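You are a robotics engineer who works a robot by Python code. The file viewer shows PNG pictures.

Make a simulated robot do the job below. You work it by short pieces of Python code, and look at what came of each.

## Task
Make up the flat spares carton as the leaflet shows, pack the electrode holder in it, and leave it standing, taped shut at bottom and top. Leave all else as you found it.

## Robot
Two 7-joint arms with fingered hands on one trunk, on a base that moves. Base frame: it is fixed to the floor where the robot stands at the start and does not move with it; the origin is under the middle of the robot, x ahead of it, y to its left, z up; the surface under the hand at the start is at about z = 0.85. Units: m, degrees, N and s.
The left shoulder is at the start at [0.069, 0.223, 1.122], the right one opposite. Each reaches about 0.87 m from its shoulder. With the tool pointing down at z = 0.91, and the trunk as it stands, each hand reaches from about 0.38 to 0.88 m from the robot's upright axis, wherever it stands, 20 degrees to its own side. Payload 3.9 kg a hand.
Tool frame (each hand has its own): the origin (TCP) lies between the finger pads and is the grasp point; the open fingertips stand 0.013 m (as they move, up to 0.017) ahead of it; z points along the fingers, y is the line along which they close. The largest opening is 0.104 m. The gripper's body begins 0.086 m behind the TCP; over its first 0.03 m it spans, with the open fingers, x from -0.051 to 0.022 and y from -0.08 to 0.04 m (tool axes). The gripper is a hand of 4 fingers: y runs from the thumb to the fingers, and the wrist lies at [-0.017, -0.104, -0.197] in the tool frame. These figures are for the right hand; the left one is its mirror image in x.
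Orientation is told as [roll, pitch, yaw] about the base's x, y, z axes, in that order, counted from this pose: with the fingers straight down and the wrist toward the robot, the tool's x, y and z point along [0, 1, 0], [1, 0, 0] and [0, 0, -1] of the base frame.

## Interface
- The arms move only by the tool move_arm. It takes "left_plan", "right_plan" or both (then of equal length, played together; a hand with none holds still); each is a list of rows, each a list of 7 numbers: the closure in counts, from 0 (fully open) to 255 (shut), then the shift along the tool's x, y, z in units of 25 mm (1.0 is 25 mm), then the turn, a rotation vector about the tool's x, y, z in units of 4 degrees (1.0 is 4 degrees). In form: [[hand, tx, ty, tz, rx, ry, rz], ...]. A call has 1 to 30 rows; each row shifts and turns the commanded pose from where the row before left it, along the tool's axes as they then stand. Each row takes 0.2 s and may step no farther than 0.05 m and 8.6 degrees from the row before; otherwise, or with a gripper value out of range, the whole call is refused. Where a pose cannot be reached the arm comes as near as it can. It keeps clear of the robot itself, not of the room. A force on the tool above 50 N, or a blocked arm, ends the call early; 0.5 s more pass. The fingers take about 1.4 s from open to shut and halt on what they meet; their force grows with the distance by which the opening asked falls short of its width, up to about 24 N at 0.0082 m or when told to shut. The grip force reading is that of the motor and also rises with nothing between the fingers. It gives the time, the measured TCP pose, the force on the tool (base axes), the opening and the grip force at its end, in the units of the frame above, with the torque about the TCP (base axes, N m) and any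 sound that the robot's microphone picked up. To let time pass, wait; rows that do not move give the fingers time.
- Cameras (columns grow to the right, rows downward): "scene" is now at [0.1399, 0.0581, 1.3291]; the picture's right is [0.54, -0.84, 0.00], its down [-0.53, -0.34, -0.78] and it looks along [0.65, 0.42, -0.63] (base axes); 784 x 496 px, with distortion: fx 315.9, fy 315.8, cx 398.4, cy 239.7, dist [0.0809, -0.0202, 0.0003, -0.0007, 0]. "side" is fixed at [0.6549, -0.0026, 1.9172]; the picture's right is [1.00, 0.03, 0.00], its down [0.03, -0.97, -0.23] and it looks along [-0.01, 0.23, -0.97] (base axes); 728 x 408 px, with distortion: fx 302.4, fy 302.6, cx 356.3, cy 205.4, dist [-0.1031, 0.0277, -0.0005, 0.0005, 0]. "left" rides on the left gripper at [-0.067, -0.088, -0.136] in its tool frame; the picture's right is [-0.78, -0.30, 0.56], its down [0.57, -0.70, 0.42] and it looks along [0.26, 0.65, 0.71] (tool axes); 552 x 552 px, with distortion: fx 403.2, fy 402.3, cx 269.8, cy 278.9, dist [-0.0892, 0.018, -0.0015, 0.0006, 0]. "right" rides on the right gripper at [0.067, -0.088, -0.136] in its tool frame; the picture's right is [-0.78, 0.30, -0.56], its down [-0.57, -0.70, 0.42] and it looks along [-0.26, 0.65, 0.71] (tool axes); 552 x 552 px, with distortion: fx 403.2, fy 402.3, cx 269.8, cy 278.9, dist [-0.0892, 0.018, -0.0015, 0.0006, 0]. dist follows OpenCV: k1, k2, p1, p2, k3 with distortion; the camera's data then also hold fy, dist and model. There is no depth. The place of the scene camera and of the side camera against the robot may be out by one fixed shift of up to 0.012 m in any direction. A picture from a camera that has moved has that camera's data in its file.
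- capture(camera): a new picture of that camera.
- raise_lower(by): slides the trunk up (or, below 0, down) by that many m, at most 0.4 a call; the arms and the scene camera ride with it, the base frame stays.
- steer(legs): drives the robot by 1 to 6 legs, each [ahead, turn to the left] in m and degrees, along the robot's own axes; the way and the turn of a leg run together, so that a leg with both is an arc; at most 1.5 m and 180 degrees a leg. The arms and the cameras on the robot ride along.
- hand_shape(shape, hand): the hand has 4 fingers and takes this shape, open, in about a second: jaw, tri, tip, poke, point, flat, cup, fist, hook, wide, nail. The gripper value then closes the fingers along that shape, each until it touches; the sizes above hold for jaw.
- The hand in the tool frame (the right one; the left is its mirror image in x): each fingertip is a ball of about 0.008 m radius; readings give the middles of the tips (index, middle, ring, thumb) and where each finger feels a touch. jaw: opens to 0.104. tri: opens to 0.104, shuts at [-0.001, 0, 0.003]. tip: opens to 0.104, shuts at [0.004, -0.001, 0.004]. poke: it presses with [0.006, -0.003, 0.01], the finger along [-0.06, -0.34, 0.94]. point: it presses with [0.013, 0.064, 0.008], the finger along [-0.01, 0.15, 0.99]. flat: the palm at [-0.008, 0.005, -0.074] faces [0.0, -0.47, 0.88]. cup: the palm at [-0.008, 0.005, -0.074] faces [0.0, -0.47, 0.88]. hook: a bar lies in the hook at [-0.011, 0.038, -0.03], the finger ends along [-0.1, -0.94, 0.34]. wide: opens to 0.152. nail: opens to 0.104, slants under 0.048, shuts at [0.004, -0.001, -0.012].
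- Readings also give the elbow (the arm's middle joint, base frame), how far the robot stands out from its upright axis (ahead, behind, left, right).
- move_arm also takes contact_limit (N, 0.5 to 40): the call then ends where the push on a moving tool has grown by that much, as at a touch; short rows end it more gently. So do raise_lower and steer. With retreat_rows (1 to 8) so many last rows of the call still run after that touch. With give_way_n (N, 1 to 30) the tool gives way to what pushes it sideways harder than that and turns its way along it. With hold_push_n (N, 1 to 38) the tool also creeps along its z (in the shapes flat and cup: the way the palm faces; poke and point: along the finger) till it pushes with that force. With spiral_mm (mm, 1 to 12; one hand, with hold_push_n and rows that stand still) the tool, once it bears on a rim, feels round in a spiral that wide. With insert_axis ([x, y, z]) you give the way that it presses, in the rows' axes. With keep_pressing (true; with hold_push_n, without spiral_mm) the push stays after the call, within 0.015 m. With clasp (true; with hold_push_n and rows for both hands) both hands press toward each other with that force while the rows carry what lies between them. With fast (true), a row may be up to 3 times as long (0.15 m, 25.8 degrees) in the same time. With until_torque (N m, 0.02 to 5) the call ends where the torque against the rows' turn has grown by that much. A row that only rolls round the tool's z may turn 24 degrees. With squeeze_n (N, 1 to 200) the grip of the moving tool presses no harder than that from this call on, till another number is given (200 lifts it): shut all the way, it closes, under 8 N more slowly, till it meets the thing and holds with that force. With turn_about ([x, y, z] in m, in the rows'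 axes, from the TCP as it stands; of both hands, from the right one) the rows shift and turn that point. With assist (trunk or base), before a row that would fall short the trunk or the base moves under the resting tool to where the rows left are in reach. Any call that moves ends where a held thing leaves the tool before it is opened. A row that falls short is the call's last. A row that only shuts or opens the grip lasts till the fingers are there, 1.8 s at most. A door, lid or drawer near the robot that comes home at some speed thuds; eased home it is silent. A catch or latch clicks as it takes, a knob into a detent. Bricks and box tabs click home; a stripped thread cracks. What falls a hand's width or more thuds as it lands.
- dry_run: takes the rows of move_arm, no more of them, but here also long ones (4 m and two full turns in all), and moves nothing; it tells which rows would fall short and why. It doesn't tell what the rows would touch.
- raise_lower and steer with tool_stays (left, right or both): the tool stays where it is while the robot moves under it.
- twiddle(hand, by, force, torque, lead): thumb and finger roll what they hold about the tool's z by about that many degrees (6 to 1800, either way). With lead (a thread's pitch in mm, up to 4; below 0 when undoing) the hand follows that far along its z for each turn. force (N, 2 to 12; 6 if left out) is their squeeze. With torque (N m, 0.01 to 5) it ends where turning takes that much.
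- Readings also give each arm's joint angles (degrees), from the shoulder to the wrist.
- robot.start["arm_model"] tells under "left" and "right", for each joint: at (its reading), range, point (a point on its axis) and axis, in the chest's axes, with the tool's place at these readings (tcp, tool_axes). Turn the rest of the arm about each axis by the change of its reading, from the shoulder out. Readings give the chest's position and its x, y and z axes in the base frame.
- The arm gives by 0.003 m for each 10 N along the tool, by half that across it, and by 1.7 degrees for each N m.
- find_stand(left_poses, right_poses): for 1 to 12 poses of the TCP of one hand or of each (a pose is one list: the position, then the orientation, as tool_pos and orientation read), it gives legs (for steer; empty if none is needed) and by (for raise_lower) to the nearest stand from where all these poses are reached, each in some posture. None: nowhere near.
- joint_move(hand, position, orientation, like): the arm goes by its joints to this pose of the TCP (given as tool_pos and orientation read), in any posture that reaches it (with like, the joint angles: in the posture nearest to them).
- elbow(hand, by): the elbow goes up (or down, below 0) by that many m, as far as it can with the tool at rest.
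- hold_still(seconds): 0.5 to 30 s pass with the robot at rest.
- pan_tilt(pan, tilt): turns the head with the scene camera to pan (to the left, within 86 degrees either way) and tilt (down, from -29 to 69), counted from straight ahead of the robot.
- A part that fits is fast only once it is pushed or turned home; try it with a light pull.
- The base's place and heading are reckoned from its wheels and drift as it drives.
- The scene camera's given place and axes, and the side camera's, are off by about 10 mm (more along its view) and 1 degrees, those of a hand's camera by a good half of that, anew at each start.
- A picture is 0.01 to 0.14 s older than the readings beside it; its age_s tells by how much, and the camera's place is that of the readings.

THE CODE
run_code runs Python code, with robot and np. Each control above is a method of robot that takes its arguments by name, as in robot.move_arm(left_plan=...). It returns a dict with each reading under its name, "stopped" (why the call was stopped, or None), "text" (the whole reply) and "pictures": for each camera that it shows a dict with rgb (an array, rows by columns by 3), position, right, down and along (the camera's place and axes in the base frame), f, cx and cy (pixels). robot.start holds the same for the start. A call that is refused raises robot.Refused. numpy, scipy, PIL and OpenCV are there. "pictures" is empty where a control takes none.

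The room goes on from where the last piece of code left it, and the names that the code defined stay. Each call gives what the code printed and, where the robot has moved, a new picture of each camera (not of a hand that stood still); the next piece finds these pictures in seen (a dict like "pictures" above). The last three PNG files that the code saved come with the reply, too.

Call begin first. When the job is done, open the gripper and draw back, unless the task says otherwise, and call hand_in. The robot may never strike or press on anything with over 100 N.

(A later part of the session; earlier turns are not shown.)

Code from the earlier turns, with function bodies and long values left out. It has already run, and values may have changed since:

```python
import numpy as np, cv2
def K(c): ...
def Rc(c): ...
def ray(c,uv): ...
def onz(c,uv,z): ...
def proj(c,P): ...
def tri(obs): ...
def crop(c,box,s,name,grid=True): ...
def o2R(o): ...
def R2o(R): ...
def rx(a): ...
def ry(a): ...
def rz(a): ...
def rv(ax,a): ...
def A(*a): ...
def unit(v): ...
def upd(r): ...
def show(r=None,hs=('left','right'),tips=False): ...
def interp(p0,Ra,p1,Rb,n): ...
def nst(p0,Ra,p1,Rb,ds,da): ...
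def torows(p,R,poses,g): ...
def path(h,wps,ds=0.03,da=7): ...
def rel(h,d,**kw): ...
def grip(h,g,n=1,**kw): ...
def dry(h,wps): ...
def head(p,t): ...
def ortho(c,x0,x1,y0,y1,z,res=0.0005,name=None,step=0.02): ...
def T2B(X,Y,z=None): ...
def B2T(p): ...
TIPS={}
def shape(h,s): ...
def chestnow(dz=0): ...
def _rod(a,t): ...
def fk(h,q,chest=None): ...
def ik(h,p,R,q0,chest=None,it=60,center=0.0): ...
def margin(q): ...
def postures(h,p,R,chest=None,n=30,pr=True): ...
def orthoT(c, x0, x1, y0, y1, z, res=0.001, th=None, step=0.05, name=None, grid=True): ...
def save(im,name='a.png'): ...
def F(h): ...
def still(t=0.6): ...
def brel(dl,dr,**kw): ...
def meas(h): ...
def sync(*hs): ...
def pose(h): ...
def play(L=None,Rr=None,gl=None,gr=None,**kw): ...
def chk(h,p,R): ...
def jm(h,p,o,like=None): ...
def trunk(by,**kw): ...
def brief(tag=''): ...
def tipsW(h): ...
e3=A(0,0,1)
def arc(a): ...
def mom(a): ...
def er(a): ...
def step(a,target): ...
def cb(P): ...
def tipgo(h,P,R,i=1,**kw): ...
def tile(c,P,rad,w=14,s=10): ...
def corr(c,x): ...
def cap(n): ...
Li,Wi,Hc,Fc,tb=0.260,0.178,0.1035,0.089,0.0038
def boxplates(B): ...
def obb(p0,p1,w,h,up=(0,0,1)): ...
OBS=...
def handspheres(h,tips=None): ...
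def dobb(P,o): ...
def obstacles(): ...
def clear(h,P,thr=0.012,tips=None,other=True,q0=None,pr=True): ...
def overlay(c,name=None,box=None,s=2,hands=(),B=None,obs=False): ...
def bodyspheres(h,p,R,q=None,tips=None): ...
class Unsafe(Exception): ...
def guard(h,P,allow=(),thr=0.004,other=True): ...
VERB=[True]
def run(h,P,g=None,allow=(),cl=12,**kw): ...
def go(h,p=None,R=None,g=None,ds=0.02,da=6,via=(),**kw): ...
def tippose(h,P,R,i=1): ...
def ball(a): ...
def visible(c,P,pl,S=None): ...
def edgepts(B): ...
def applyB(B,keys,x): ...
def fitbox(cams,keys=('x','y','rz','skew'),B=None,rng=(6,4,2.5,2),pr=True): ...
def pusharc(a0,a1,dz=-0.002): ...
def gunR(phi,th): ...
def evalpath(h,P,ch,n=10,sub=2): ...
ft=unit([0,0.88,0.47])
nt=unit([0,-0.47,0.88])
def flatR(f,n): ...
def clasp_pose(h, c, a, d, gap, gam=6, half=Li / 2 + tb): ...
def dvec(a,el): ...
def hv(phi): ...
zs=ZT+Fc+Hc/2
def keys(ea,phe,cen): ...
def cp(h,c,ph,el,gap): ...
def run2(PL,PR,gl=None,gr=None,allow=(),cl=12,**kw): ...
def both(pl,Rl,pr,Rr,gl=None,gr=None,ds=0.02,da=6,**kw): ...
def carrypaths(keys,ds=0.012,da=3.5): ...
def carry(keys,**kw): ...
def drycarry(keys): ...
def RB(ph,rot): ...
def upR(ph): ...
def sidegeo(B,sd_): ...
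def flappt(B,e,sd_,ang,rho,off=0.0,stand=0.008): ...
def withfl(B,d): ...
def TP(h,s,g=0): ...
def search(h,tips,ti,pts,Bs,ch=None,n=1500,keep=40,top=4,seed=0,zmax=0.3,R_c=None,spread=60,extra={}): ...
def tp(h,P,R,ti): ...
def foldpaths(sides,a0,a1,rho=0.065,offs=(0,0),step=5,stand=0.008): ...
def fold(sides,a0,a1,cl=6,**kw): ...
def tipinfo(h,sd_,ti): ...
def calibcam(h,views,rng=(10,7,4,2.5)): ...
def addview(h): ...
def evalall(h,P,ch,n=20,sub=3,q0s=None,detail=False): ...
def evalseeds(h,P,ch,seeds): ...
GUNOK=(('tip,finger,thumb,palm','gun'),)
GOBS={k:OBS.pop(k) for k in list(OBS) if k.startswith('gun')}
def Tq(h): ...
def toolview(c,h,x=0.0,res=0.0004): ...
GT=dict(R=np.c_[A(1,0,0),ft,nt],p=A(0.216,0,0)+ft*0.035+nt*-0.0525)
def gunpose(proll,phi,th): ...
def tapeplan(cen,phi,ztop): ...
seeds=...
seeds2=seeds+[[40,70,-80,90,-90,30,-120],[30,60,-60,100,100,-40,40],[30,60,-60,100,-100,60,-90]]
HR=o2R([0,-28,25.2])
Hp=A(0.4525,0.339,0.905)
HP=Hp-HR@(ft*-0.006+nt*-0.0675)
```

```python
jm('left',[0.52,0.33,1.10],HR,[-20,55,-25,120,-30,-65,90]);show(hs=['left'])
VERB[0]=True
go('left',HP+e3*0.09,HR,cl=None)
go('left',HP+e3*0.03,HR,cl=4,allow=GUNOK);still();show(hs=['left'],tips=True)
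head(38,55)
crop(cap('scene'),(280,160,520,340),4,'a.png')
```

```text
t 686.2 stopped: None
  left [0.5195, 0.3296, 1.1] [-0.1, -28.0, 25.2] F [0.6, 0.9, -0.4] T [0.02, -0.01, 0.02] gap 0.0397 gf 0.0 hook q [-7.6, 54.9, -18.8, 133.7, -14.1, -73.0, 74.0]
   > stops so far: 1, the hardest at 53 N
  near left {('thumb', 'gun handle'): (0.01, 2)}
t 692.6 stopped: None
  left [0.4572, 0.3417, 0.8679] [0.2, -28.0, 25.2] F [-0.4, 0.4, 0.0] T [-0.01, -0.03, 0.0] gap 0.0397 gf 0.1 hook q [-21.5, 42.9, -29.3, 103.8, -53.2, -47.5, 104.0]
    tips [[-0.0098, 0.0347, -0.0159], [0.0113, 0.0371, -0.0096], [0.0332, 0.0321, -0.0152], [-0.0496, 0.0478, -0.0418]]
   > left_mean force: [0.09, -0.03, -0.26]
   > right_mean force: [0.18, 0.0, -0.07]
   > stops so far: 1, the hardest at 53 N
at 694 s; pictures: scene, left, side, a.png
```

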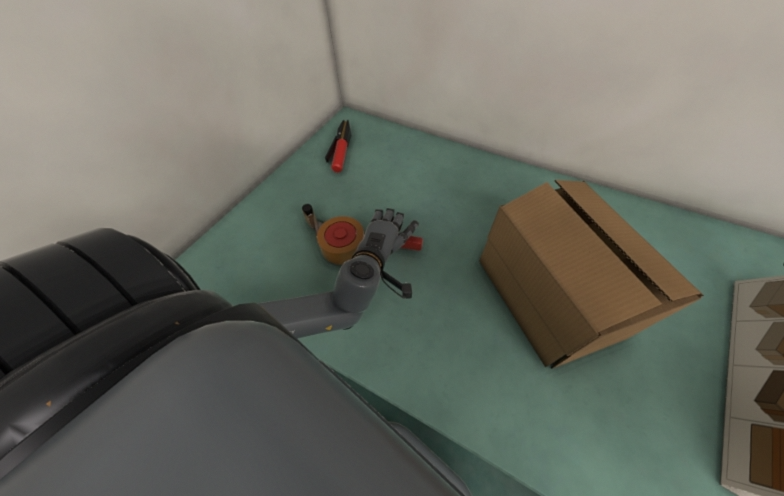

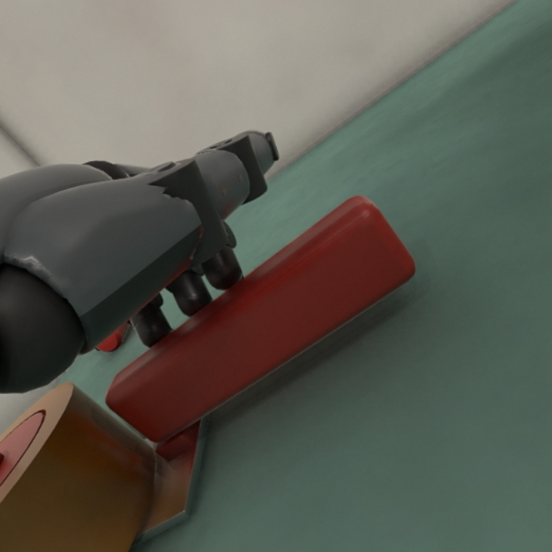

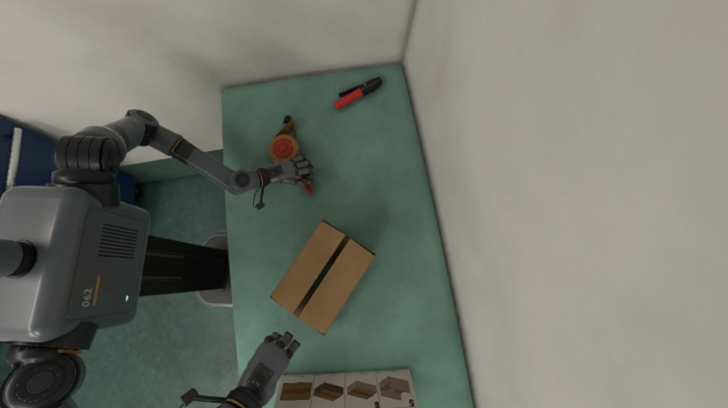

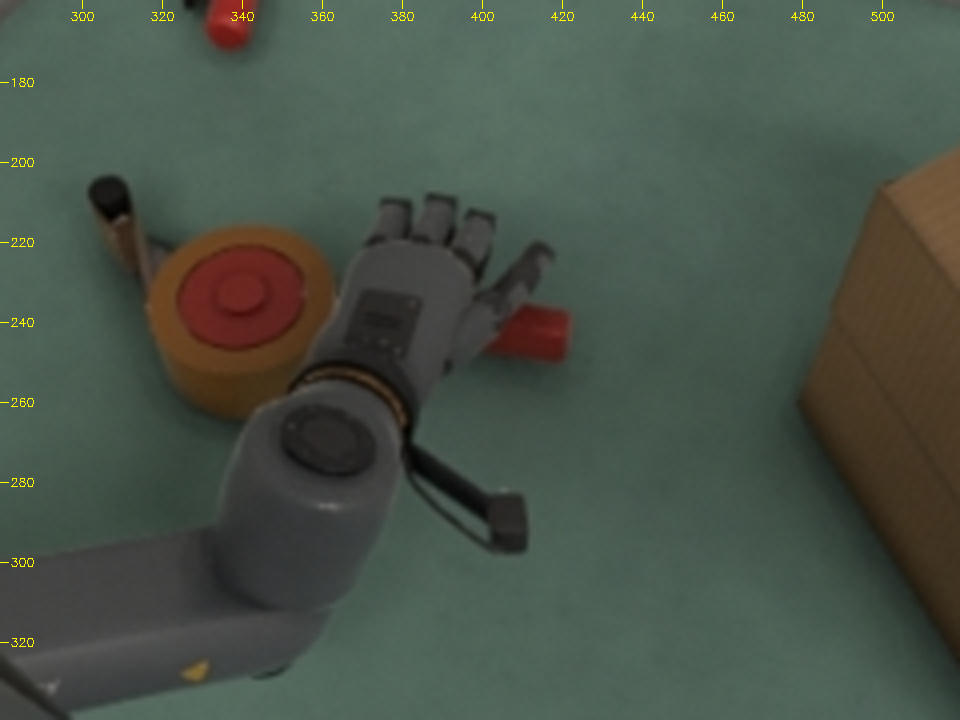

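```python
VERB[0]=False
GALL=(('*','gun'),('tip,finger','table'))
go('left',HP,HR,cl=3,ds=0.004,allow=GALL);still();show(hs=['left'],tips=True);print(pose('left')[0]-HP)
ims=[cap('left')['rgb']]
for g in (80,130):
    grip('left',g,squeeze_n=200);still();show(hs=['left'],tips=True);ims.append(cap('left')['rgb'])
save(np.hstack(ims))
```

```text
STOP: stopped in row 8 (left hand): the force on the tool changed by as much as was asked; the commanded pose now lies on the row's line, as far along as the tool got []
!! left err 0.0073 0.3
t 697.3 stopped: None
  left [0.4574, 0.3417, 0.8448] [-0.3, -28.0, 25.4] F [-0.2, 0.2, 2.5] T [-0.1, -0.04, 0.05] gap 0.0397 gf 0.1 hook q [-20.0, 41.7, -30.6, 98.8, -56.5, -46.1, 108.3]
    tips [[-0.0098, 0.0347, -0.0159], [0.0113, 0.0371, -0.0096], [0.0332, 0.0321, -0.0152], [-0.0504, 0.0473, -0.0407]]
   > left_mean force: [0.34, 0.44, 3.23]
   > left_touch: [-, -, -, [-0.0434, 0.0255, -0.0446]]
   > right_mean force: [-0.3, -0.07, -0.15]
   > stops so far: 1, the hardest at 53 N
[0.0002 0.     0.0073]
t 699.0 stopped: None
  left [0.4592, 0.3421, 0.8432] [-0.3, -28.0, 25.1] F [3.2, 0.3, 1.6] T [-0.15, 0.03, -0.1] gap 0.0271 gf 1.5 hook q [-19.9, 41.8, -30.6, 98.7, -56.5, -45.8, 108.3]
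    tips [[-0.0083, 0.0188, -0.0254], [0.0113, 0.0175, -0.0218], [0.031, 0.018, -0.0236], [-0.0484, 0.0483, -0.0416]]
   > left_mean force: [2.9, 0.69, 1.11]
   > left_touch: [[-0.0088, 0.0137, -0.0277], -, [0.0318, 0.0122, -0.0259], [-0.0419, 0.0223, -0.0468]]
   > right_mean force: [-0.12, -0.03, -0.04]
   > stops so far: 1, the hardest at 53 N
t 700.5 stopped: None
  left [0.4591, 0.342, 0.8429] [-0.2, -27.8, 25.2] F [1.9, 0.9, 1.3] T [-0.09, 0.05, -0.05] gap 0.022 gf 8.6 hook q [-19.9, 41.8, -30.7, 98.7, -56.4, -45.9, 108.1]
    tips [[-0.009, 0.0117, -0.0312], [0.0113, 0.0133, -0.0276], [0.031, 0.0133, -0.0269], [-0.0494, 0.0474, -0.0422]]
   > left_mean force: [2.63, 0.49, 0.45]
   > left_touch: [[-0.0071, 0.0059, -0.0336], [0.0147, 0.005, -0.0271], [0.0328, 0.0074, -0.0299], [-0.0304, -0.0013, -0.0602]]
   > right_mean force: [0.04, 0.11, 0.17]
   > stops so far: 1, the hardest at 53 N
at 700 s; pictures: scene, left, side, a.png
```

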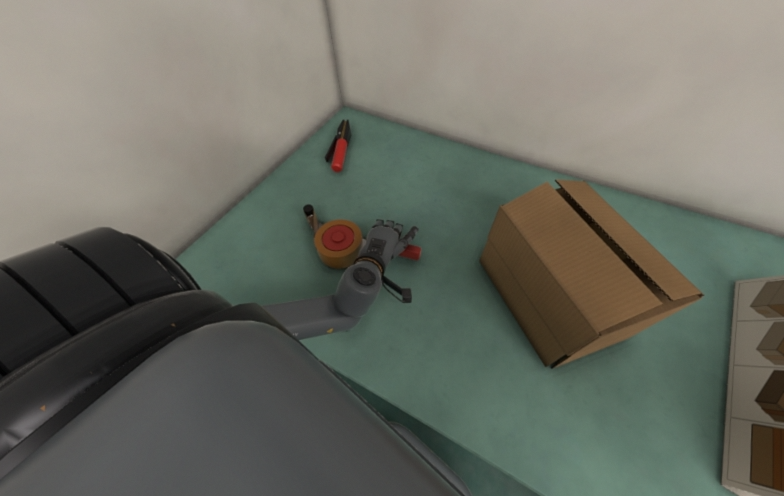

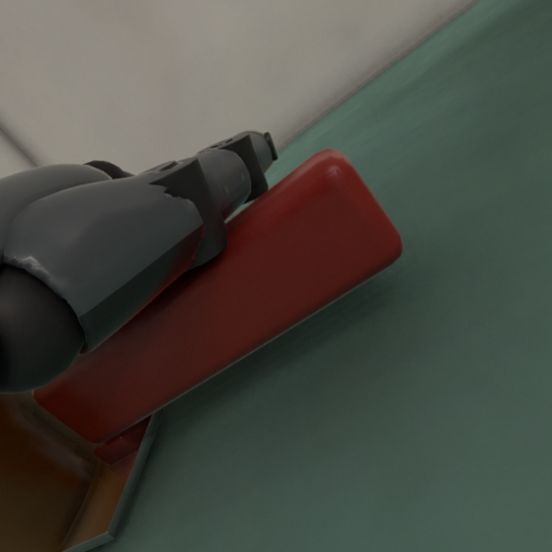

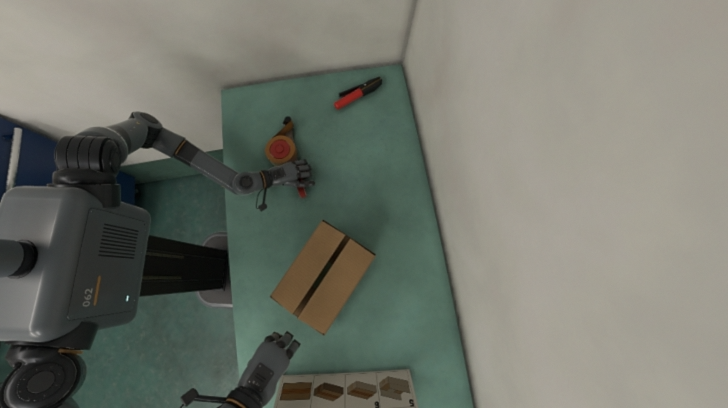

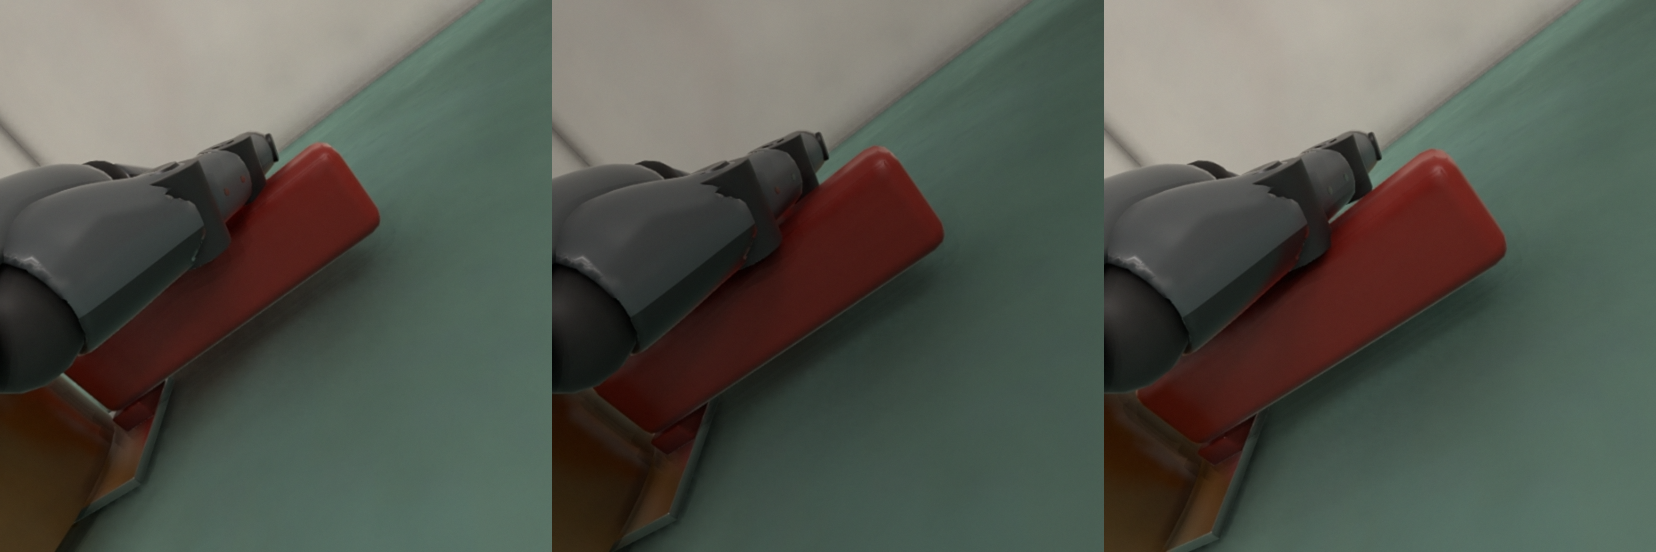

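```python
grip('left',0,n=2)
rel('left',e3*0.12+A(0.0,0,0),allow=GALL,cl=4)
shape('left','jaw')
GT=dict(R=np.eye(3),p=A(0.205,0.041,0.0))
seedsR=[[10,40,-30,110,60,-50,-60],[10,40,-30,110,-100,50,100],[40,60,-60,110,0,-40,-20],[40,60,-60,110,-90,40,20],[0,10,-20,110,-30,-40,0]]
for zc in (1.33,1.46):
  for phi in (90,103,120,135):
    for cen in ((0.52,0.0),(0.6,-0.05),(0.55,-0.12)):
        o=evalseeds('right',tapeplan(cen,phi,1.046),(A(0,0,zc),np.eye(3)),seedsR);b_=max(o)
        print(zc,phi,cen,[x[0] for x in o],b_[1:] if b_[0]>8 else '')
for zc in (1.15,1.25,1.33):
    print('pick',zc);postures('right',[0.44,0.335,0.888],[0,0,25],chest=(A(0,0,zc),np.eye(3)))
```

```text
1.33 90 (0.52, 0.0) [-1, -99, -1, -99, -1] 
1.33 90 (0.6, -0.05) [9, -99, 13, 14, 12] ([31, 86, -50, 119, -57, -9, 33], [60, 28, -77, 103, -15, -51, -20])
1.33 90 (0.55, -0.12) [2, -99, 2, -99, 2] 
1.33 103 (0.52, 0.0) [3, -99, 6, 5, 5] 
1.33 103 (0.6, -0.05) [13, 5, 16, 18, 16] ([19, 68, -29, 107, -45, 18, 7], [59, 38, -79, 113, -16, -39, -20])
1.33 103 (0.55, -0.12) [-2, 0, 1, 2, 1] 
1.33 120 (0.52, 0.0) [0, 0, 7, 0, 8] 
1.33 120 (0.6, -0.05) [9, 10, 16, 10, 16] ([46, 75, -62, 95, -2, 35, -29], [58, 52, -80, 121, -23, -17, -15])
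1.33 120 (0.55, -0.12) [-1, 5, 0, 5, 0] 
1.33 135 (0.52, 0.0) [0, 7, 2, 7, 3] 
1.33 135 (0.6, -0.05) [-1, 13, 9, 13, 9] ([46, 53, -44, 66, -30, 65, -16], [36, 54, -54, 118, -66, 21, 18])
1.33 135 (0.55, -0.12) [-99, -1, -1, -1, -1] 
1.46 90 (0.52, 0.0) [8, -99, 10, 10, 10] ([9, 68, -50, 120, -70, -18, 18], [41, 13, -82, 90, -40, -51, -15])
1.46 90 (0.6, -0.05) [19, 24, 24, 24, 24] ([33, 76, -63, 106, -95, -16, 63], [42, 19, -75, 86, -39, -38, -13])
1.46 90 (0.55, -0.12) [14, 16, 16, 16, 16] ([-15, 55, -18, 114, -35, 10, -27], [27, 30, -69, 103, -42, -37, -22])
1.46 103 (0.52, 0.0) [13, 18, 18, 18, 18] ([1, 56, -35, 113, -40, 9, -23], [33, 20, -79, 100, -42, -37, -23])
1.46 103 (0.6, -0.05) [23, -51, 27, 28, 27] ([10, 51, -30, 96, -43, 22, -17], [35, 27, -72, 96, -39, -24, -21])
1.46 103 (0.55, -0.12) [7, -99, 15, 15, 15] ([-4, 61, -23, 103, -27, 26, -30], [22, 39, -67, 111, -42, -23, -26])
1.46 120 (0.52, 0.0) [8, -99, 18, 19, 18] ([12, 53, -35, 97, -41, 35, -20], [30, 33, -79, 111, -40, -19, -28])
1.46 120 (0.6, -0.05) [2, 7, 27, 27, 27] ([32, 58, -53, 80, -14, 40, -36], [30, 39, -70, 105, -34, -5, -29])
1.46 120 (0.55, -0.12) [1, 10, 11, 11, 11] ([18, 66, -43, 86, -15, 47, -37], [16, 50, -62, 117, -45, 0, -25])
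1.46 135 (0.52, 0.0) [0, 11, 14, 14, 14] ([36, 58, -61, 84, -15, 48, -36], [28, 45, -77, 116, -42, 1, -28])
1.46 135 (0.6, -0.05) [-99, 21, 18, 18, 18] ([37, 35, -28, 49, -50, 74, -25], [17, 39, -51, 104, -65, 28, -9])
1.46 135 (0.55, -0.12) [-99, 7, 4, 4, 4] 
pick 1.15
   [ 91.  -8. -87.  76.  49. -70.  88.] m15 elbow [ 0.34 -0.07  1.13]
   [ 109.   -9.  -92.   55. -104.   57. -108.] m14 elbow [ 0.32 -0.04  1.2 ]
pick 1.25
   [ 75. -15. -91.  63.  35. -65.  85.] m8 elbow [ 0.31 -0.07  1.15]
   [  96.  -18.  -97.   45. -114.   52. -107.] m5 elbow [ 0.31 -0.03  1.23]
pick 1.33
   [ 64. -23. -97.  46.  29. -56.  84.] m0 elbow [ 0.27 -0.05  1.19]
at 708 s; pictures: scene, left, side
```

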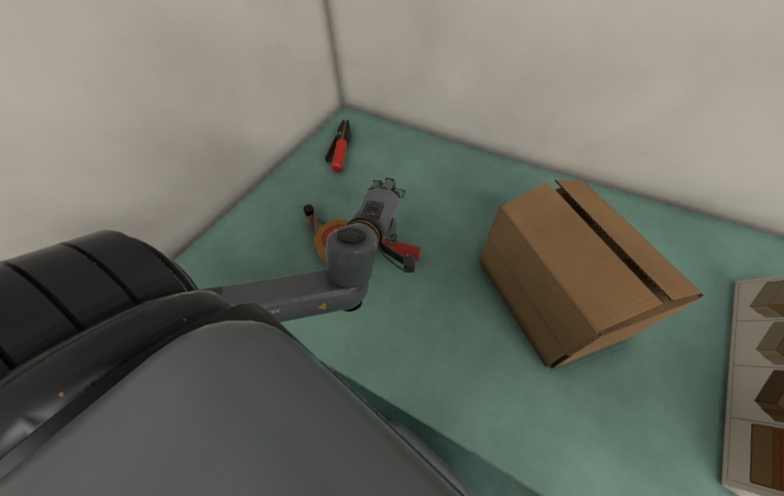

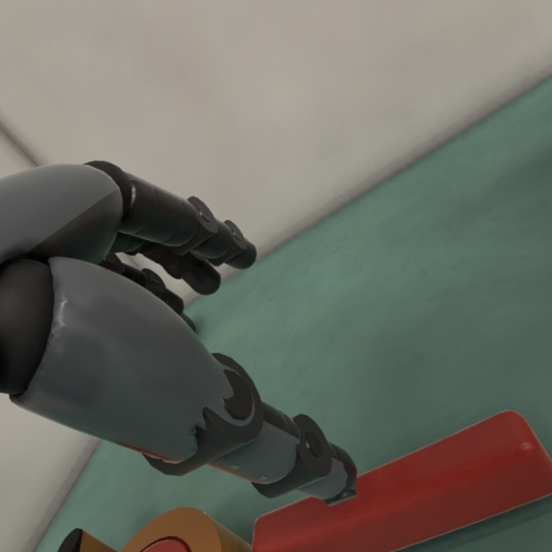

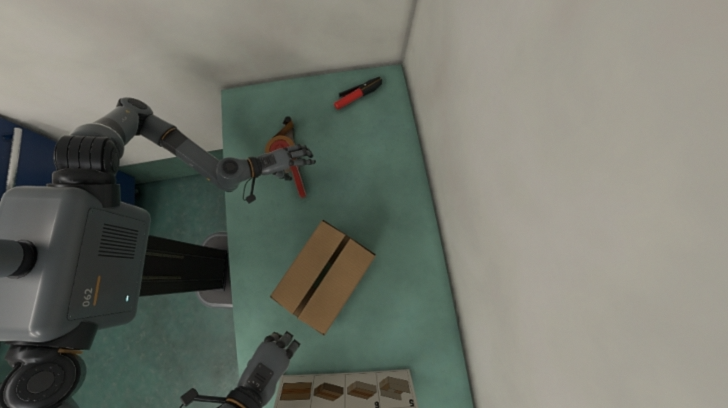

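```python
head(10,50)
BOX=fitbox([cap('scene'),cap('side')],keys=('x','y','rz','skew',(1,'b+'),(1,'b-')))
def atpose(B,c,R): B2=withfl(B,{});B2['c']=np.array(c,float);B2['R']=R;return B2
WORK=A(0.60,-0.045,zs);PHW=103.0
Bs=[atpose(BOX,*x) for x in [(BOX['c'],BOX['R'])]+interp(BOX['c'],BOX['R'],WORK,upR(PHW),2)]
def wallpt(B,sd_,z=0.025,off=0,stand=0.008): m,t_,n=sidegeo(B,sd_);return m+n*(tb/2+stand)+B['R'][:,2]*z+t_*off
SR={}
SR['left']=search('left',TP('left','poke'),0,[wallpt(B,'a+') for B in Bs],Bs,n=2000,keep=14,R_c=o2R([0,-20,-70]),spread=70)
SR['right']=search('right',TP('right','poke'),0,[wallpt(B,'a-') for B in Bs],Bs,n=2000,keep=14,R_c=o2R([0,-20,70]),spread=70)
show()
```

```text
box c [ 0.5554 -0.1091  0.9907] skew 0.4 a [0.664 0.747 0.   ] c [0. 0. 1.] n [202, 185] med 0.23 {(1, 'b+'): np.float64(66.4), (1, 'b-'): np.float64(66.2)}
left cands 37
   0.0017 [-12.  12.  19.] f [ 0.76  0.16 -0.64] z [-0.13 -0.26 -0.96] (46, [74, 55, -80, 80, -109, 56, -108], [79, 61, -87, 98, -113, 57, -92], 0.4, 0.49)
   0.0042 [-52. -36.   1.] f [ 0.89 -0.36  0.28] z [ 0.37 -0.79 -0.5 ] (45, [13, 35, -32, 82, -14, 17, 91], [1, 37, -32, 98, -12, 11, 83], 0.39, 0.42)
   0.0042 [-32.  15.  15.] f [ 0.78 -0.05 -0.62] z [-0.09 -0.56 -0.82] (44, [55, 59, -62, 81, -101, 43, -119], [59, 68, -72, 99, -109, 40, -101], 0.45, 0.48)
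   0.0025 [-46. -34.  -4.] f [ 0.89 -0.4   0.23] z [ 0.34 -0.75 -0.57] (43, [16, 40, -36, 84, -15, 13, 93], [3, 42, -35, 100, -12, 7, 84], 0.41, 0.42)
right cands 13
   0.0032 [ 68. -19. -15.] f [0.97 0.2  0.12] z [ 0.35  0.87 -0.35] (46, [11, 72, -52, 104, -114, -28, -125], [47, 67, -82, 77, -117, -35, -100], 0.48, 0.4)
   0.0126 [ 90. -22. -41.] f [ 0.92 -0.18  0.33] z [ 0.66  0.75 -0.  ] (45, [-4, 48, -43, 95, -116, -47, -134], [23, 50, -56, 71, -107, -49, -119], 0.43, 0.36)
   0.005 [ 61. -73. -31.] f [0.62 0.11 0.77] z [ 0.85  0.51 -0.14] (45, [-10, 42, -43, 108, 49, 51, -12], [11, 39, -42, 84, 52, 50, 3], 0.4, 0.38)
   0.0017 [ 26. -70.   0.] f [0.7  0.21 0.69] z [ 0.84  0.45 -0.3 ] (43, [-24, 17, -23, 108, 3, 30, 13], [1, 23, -20, 86, 13, 30, 19], 0.32, 0.37)
t 709.2 stopped: None
  left [0.4586, 0.3405, 0.9641] [0.1, -28.1, 25.3] F [-0.2, -0.8, -0.6] T [-0.04, 0.02, 0.04] gap 0.1032 gf 0.0 jaw q [-24.9, 49.2, -23.9, 122.4, -39.3, -55.3, 90.4]
  right [0.4986, -0.1491, 1.2199] [-0.1, -9.8, 60.0] F [0.4, -0.3, 0.3] T [0.0, -0.02, -0.03] gap 0.0 gf 9.8 jaw q [56.6, 92.0, -52.3, 112.1, -56.8, 46.9, 144.6]
   > stops so far: 1, the hardest at 53 N
at 709 s; pictures: scene, left, side
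```

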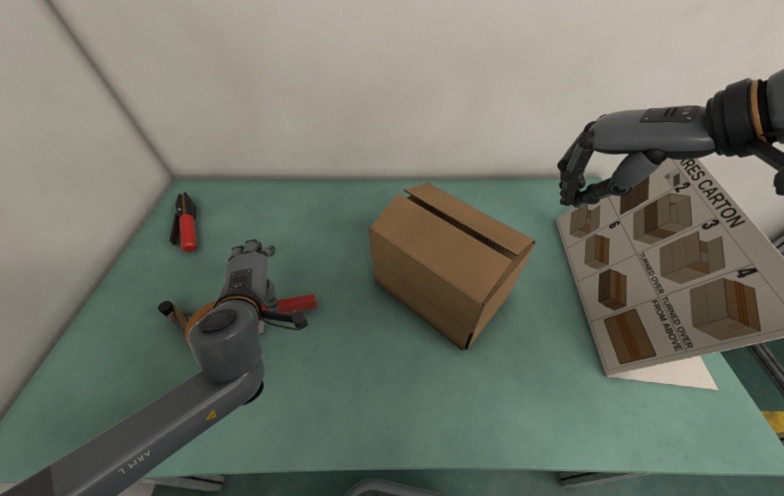

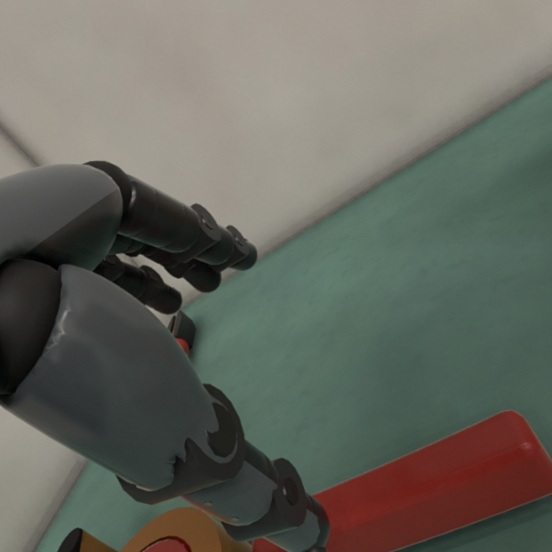

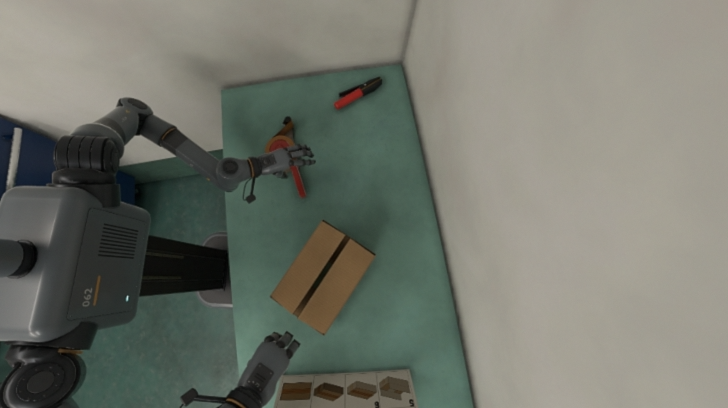

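```python
import inspect
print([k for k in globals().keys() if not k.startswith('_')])
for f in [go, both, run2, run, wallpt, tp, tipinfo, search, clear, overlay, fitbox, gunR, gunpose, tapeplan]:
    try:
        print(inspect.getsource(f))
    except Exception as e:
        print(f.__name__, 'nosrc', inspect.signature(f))
cs=cap('scene'); cd=cap('side')
save(cs['rgb'],'scene.png') if False else None
```

```text
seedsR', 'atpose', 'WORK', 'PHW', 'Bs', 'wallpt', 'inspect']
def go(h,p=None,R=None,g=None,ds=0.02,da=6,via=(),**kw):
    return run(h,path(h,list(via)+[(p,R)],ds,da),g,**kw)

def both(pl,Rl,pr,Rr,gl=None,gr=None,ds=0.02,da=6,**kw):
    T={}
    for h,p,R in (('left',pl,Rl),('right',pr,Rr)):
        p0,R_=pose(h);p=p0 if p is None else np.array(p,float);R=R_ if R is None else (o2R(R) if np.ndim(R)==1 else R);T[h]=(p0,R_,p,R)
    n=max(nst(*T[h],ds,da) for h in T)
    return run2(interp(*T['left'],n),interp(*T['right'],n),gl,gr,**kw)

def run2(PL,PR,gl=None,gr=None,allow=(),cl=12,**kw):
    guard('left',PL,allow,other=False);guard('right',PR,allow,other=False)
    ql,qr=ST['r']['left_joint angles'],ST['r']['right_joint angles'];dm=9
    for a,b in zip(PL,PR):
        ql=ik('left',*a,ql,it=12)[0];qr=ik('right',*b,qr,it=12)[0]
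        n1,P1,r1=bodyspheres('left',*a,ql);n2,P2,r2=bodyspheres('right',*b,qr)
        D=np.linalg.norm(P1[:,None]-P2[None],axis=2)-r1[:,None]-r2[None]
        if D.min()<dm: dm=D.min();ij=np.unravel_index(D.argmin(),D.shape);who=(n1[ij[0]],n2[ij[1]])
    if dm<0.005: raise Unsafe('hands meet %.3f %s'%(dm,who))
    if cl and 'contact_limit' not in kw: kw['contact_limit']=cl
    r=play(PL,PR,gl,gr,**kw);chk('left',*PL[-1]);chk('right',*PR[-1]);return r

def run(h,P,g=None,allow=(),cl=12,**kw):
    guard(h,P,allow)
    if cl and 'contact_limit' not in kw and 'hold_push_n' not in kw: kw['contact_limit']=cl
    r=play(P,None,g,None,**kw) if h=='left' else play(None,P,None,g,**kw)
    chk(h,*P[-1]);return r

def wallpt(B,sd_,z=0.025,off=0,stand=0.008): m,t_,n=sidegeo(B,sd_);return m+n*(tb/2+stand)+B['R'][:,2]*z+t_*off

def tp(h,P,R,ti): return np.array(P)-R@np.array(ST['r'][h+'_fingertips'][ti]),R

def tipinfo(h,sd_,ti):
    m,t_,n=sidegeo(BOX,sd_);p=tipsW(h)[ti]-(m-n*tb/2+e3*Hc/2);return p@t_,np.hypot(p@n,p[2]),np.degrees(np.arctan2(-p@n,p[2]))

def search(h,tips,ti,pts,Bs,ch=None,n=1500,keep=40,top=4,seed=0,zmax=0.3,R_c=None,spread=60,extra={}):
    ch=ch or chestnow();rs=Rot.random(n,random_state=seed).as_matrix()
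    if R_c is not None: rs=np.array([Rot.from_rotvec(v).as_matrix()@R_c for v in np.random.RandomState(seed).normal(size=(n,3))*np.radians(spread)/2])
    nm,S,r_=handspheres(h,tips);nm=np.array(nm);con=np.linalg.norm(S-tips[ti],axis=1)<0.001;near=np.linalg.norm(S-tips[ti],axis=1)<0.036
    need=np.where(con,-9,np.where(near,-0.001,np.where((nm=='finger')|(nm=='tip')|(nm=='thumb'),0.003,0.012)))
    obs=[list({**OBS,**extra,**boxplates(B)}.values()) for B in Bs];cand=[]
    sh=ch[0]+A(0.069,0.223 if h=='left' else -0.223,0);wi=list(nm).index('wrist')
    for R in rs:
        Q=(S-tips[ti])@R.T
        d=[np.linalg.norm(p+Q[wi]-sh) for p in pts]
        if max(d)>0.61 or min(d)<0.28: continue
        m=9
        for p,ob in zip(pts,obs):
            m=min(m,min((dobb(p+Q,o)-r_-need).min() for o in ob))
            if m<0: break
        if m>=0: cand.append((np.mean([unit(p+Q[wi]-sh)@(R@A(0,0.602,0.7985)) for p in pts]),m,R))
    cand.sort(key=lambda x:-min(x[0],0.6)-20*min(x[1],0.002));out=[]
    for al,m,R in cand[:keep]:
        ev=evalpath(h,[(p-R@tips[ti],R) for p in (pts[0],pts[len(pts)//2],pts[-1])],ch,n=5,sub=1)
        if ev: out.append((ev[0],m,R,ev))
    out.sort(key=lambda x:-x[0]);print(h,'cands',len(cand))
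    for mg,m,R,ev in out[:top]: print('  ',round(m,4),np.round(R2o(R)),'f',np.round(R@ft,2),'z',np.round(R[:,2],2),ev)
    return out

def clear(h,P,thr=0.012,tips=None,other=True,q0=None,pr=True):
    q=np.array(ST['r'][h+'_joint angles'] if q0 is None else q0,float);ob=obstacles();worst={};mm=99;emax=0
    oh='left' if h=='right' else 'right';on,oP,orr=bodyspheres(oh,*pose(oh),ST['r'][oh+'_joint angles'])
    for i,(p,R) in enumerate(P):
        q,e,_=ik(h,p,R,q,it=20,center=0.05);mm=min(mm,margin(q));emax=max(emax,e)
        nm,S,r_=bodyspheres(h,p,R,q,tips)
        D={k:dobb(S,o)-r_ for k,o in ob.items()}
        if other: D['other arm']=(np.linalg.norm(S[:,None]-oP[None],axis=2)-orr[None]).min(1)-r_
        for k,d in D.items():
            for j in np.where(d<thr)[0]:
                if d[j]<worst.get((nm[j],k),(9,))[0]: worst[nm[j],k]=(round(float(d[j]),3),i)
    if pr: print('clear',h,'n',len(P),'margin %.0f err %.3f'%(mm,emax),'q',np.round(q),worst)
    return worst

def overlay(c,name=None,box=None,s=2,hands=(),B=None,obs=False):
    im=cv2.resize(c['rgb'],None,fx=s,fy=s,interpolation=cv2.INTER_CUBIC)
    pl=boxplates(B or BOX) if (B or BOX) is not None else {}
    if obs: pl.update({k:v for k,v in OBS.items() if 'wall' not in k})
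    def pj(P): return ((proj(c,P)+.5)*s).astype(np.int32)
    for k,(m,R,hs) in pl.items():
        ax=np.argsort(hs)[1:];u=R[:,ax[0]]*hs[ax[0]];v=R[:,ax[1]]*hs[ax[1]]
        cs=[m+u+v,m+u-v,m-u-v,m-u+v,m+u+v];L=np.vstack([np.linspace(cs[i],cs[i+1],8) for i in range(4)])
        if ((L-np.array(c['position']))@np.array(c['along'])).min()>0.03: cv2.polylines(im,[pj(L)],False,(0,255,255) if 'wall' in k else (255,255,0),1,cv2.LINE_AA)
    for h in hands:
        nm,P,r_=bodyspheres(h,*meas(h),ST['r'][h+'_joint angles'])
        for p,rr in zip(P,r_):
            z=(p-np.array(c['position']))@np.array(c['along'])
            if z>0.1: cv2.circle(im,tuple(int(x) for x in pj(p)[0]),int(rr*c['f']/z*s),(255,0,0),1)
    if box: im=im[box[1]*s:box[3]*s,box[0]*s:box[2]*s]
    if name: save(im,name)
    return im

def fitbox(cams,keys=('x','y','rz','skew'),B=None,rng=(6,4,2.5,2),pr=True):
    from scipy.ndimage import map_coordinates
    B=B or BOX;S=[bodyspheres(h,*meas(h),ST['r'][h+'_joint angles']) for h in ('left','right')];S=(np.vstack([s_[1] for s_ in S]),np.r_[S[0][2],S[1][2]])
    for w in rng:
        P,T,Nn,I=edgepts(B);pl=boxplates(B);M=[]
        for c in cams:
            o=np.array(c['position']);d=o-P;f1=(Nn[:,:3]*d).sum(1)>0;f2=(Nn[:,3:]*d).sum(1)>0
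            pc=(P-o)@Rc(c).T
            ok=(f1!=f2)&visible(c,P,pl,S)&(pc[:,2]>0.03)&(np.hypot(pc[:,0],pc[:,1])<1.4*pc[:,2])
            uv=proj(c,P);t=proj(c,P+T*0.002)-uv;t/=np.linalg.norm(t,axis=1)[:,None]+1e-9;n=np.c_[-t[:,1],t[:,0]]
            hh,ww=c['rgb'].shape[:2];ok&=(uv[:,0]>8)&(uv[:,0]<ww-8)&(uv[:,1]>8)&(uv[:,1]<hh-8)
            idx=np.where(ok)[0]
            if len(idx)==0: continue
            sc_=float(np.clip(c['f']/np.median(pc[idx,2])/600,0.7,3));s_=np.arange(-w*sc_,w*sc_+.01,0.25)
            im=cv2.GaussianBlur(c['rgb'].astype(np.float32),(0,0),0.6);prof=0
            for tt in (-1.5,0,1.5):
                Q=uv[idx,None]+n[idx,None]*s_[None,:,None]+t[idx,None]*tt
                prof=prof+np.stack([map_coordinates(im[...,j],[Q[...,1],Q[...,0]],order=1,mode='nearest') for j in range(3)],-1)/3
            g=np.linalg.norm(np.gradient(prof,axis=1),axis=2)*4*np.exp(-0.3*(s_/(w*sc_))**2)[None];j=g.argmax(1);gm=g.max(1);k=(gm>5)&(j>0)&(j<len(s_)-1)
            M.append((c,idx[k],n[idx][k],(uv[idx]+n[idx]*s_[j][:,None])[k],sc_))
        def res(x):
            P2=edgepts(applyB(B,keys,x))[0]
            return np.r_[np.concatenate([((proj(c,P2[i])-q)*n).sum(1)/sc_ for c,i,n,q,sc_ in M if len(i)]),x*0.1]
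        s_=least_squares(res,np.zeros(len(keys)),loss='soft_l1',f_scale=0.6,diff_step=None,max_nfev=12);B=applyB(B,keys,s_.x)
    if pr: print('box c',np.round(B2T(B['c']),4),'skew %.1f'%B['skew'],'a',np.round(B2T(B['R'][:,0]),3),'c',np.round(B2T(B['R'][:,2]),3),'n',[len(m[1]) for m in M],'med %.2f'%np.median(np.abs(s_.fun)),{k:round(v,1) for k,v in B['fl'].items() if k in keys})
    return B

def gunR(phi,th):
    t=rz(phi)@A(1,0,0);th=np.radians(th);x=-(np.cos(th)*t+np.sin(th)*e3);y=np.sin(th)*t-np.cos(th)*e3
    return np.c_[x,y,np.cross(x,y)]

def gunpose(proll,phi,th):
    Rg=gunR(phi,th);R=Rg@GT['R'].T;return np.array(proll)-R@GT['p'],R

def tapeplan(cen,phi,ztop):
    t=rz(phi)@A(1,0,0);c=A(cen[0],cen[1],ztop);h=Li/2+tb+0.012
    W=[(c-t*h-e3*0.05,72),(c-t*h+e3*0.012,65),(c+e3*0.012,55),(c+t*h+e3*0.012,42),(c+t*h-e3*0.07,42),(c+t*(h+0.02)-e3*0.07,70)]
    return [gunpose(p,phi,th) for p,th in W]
at 709 s; pictures: none, as the robot has not moved
```

```python
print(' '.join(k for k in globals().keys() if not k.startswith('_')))
overlay(cs,'scene.png',s=2)
overlay(cd,'side.png',box=(230,130,520,380),s=4)
print(BOX); print(WORK,PHW)
show(['left','right'])
```

```text
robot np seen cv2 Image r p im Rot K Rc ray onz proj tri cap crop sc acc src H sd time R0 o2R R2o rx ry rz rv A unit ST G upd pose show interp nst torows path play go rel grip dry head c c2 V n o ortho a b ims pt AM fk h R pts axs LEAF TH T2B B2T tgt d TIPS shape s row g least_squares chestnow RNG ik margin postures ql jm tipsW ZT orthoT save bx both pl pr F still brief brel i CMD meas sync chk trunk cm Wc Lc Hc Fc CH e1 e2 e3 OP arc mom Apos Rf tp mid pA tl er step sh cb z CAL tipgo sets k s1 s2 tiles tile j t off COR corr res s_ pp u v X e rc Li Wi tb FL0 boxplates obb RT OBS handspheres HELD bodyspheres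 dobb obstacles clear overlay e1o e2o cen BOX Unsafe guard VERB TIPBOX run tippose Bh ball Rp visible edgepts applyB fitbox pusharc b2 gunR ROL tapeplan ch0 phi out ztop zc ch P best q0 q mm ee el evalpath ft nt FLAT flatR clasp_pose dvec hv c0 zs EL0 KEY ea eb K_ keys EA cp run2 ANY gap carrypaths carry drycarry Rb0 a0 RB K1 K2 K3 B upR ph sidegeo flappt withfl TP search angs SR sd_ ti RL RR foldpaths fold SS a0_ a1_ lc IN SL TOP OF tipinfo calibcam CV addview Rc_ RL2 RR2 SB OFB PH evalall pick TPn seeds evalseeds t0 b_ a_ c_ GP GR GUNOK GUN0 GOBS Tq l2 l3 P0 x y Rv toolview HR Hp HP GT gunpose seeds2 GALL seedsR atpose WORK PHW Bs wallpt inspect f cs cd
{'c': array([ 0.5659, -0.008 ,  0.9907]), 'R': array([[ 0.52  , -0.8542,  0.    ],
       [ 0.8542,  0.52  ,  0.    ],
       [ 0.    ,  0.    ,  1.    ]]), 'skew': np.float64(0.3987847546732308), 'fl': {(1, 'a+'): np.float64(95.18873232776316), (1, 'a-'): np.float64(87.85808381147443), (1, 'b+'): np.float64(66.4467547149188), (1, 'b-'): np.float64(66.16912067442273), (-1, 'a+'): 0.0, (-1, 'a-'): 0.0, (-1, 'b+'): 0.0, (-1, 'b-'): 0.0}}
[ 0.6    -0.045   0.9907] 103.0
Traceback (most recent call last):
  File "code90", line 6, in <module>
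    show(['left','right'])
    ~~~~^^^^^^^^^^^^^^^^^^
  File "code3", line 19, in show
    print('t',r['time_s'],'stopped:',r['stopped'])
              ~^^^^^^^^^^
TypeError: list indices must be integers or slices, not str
at 709 s; pictures: scene.png, side.png
```

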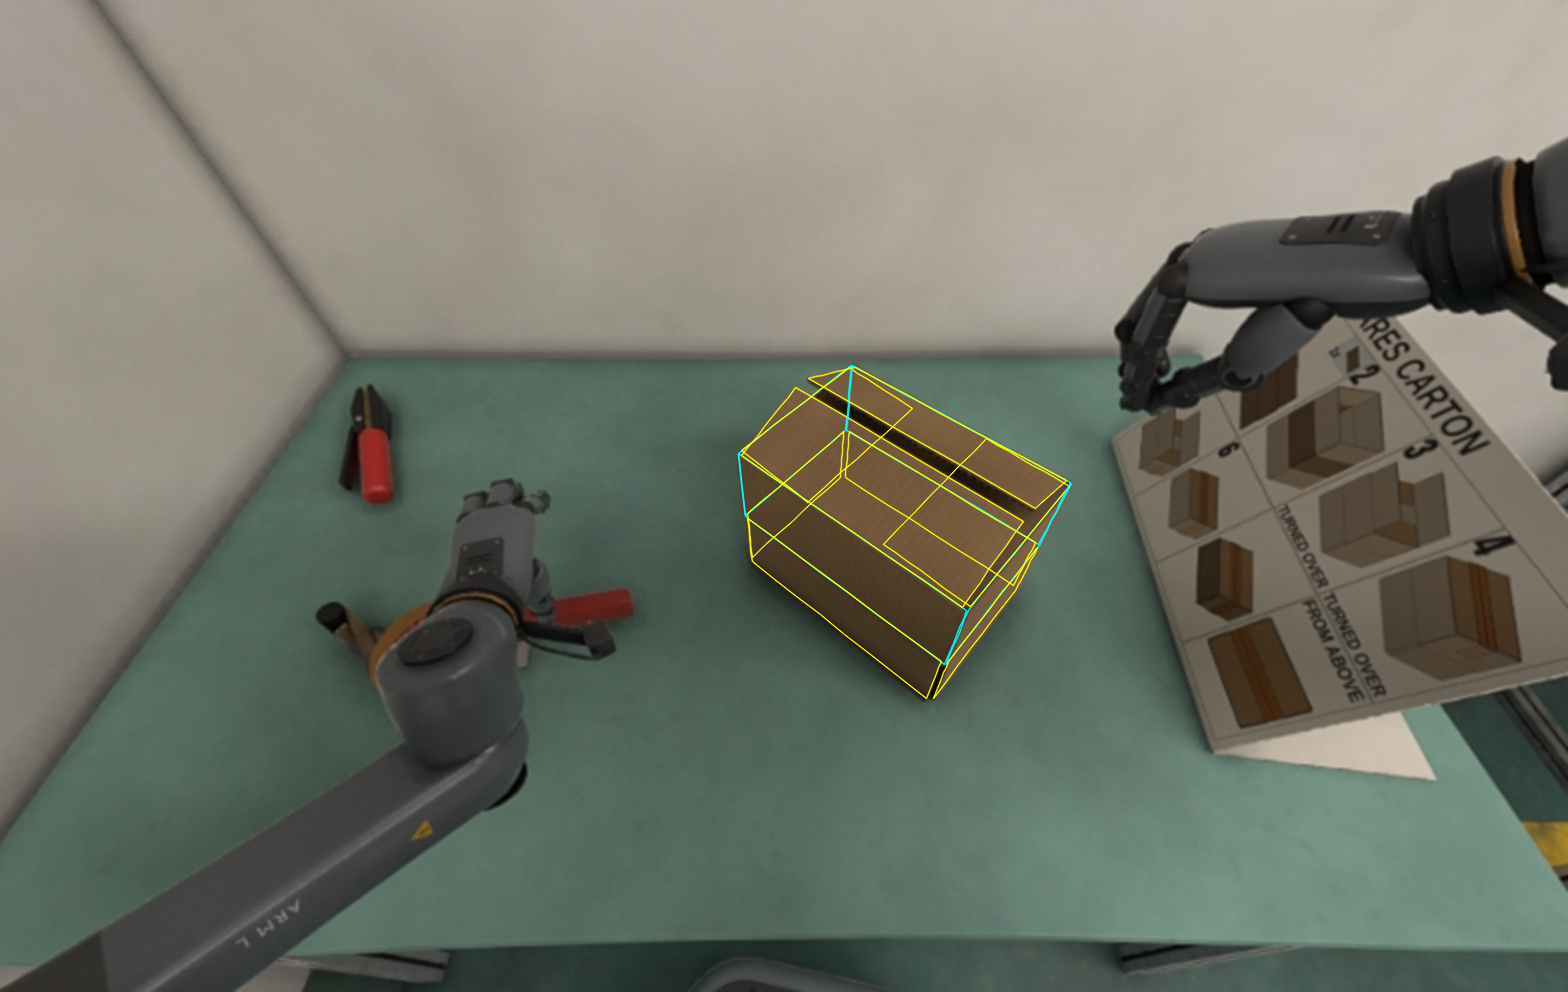

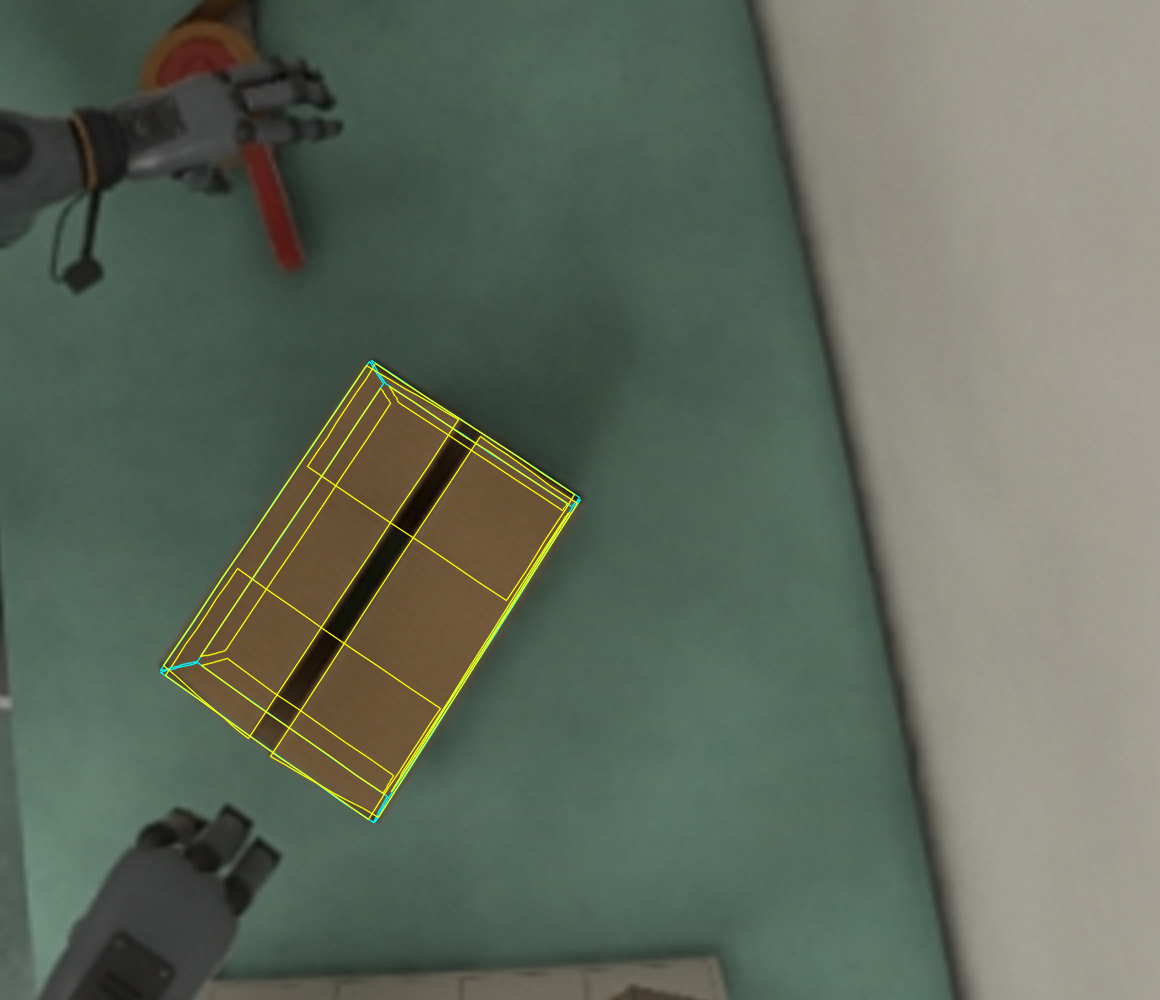

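```python
print(TIPS.keys()); print(np.round(TP('right','poke'),4))
for B_ in Bs: print(np.round(B_['c'],3), np.round(np.degrees(np.arctan2(B_['R'][1,0],B_['R'][0,0])),1))
print({k:(np.round(v[0],3),np.round(v[2],3)) for k,v in OBS.items()})
brief()
```

```text
dict_keys([('jaw', 0), ('jaw', 128), ('jaw', 255), ('flat', 0), ('flat', 128), ('flat', 255), ('hook', 0), ('hook', 128), ('hook', 255), ('point', 0), ('point', 128), ('point', 255), ('tip', 0), ('tip', 170), ('tip', 255), ('tri', 0), ('tri', 170), ('tri', 255), ('poke', 0), ('nail', 0), ('nail', 170), ('nail', 255), ('wide', 0), ('wide', 170), ('wide', 255), ('cup', 0), ('fist', 0)])
[[ 0.0069  0.0003  0.0029]
 [-0.0115 -0.0032 -0.0464]
 [-0.0297 -0.006  -0.0545]
 [ 0.0067 -0.0027 -0.0394]]
[ 0.566 -0.008  0.991] 58.7
[ 0.583 -0.026  0.991] 80.8
[ 0.6   -0.045  0.991] 103.0
{'table': (array([0.57 , 0.134, 0.825]), array([0.38 , 0.69 , 0.025])), 'backwall': (array([1.058, 0.192, 1.2  ]), array([0.1, 2. , 1.2])), 'leftwall': (array([-0.147,  0.807,  1.2  ]), array([2. , 0.1, 1.2])), 'leaflet': (array([ 0.635, -0.388,  0.985]), array([0.155, 0.22 , 0.004])), 'holder': (array([0.643, 0.71 , 0.866]), array([0.113, 0.03 , 0.016])), 'gun handle': (array([0.458, 0.328, 0.89 ]), array([0.06 , 0.01 , 0.015])), 'gun roll': (array([0.383, 0.436, 0.885]), array([0.053, 0.045, 0.034])), 'gun nose': (array([0.39 , 0.532, 0.883]), array([0.042, 0.02 , 0.033]))}
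 l p[0.5121 0.253  0.9641] F[-0.3 -0.8 -0.6] r p[ 0.4639 -0.2358  1.2199] F[ 0.3 -0.4  0.3]
at 709 s; pictures: none, as the robot has not moved
```

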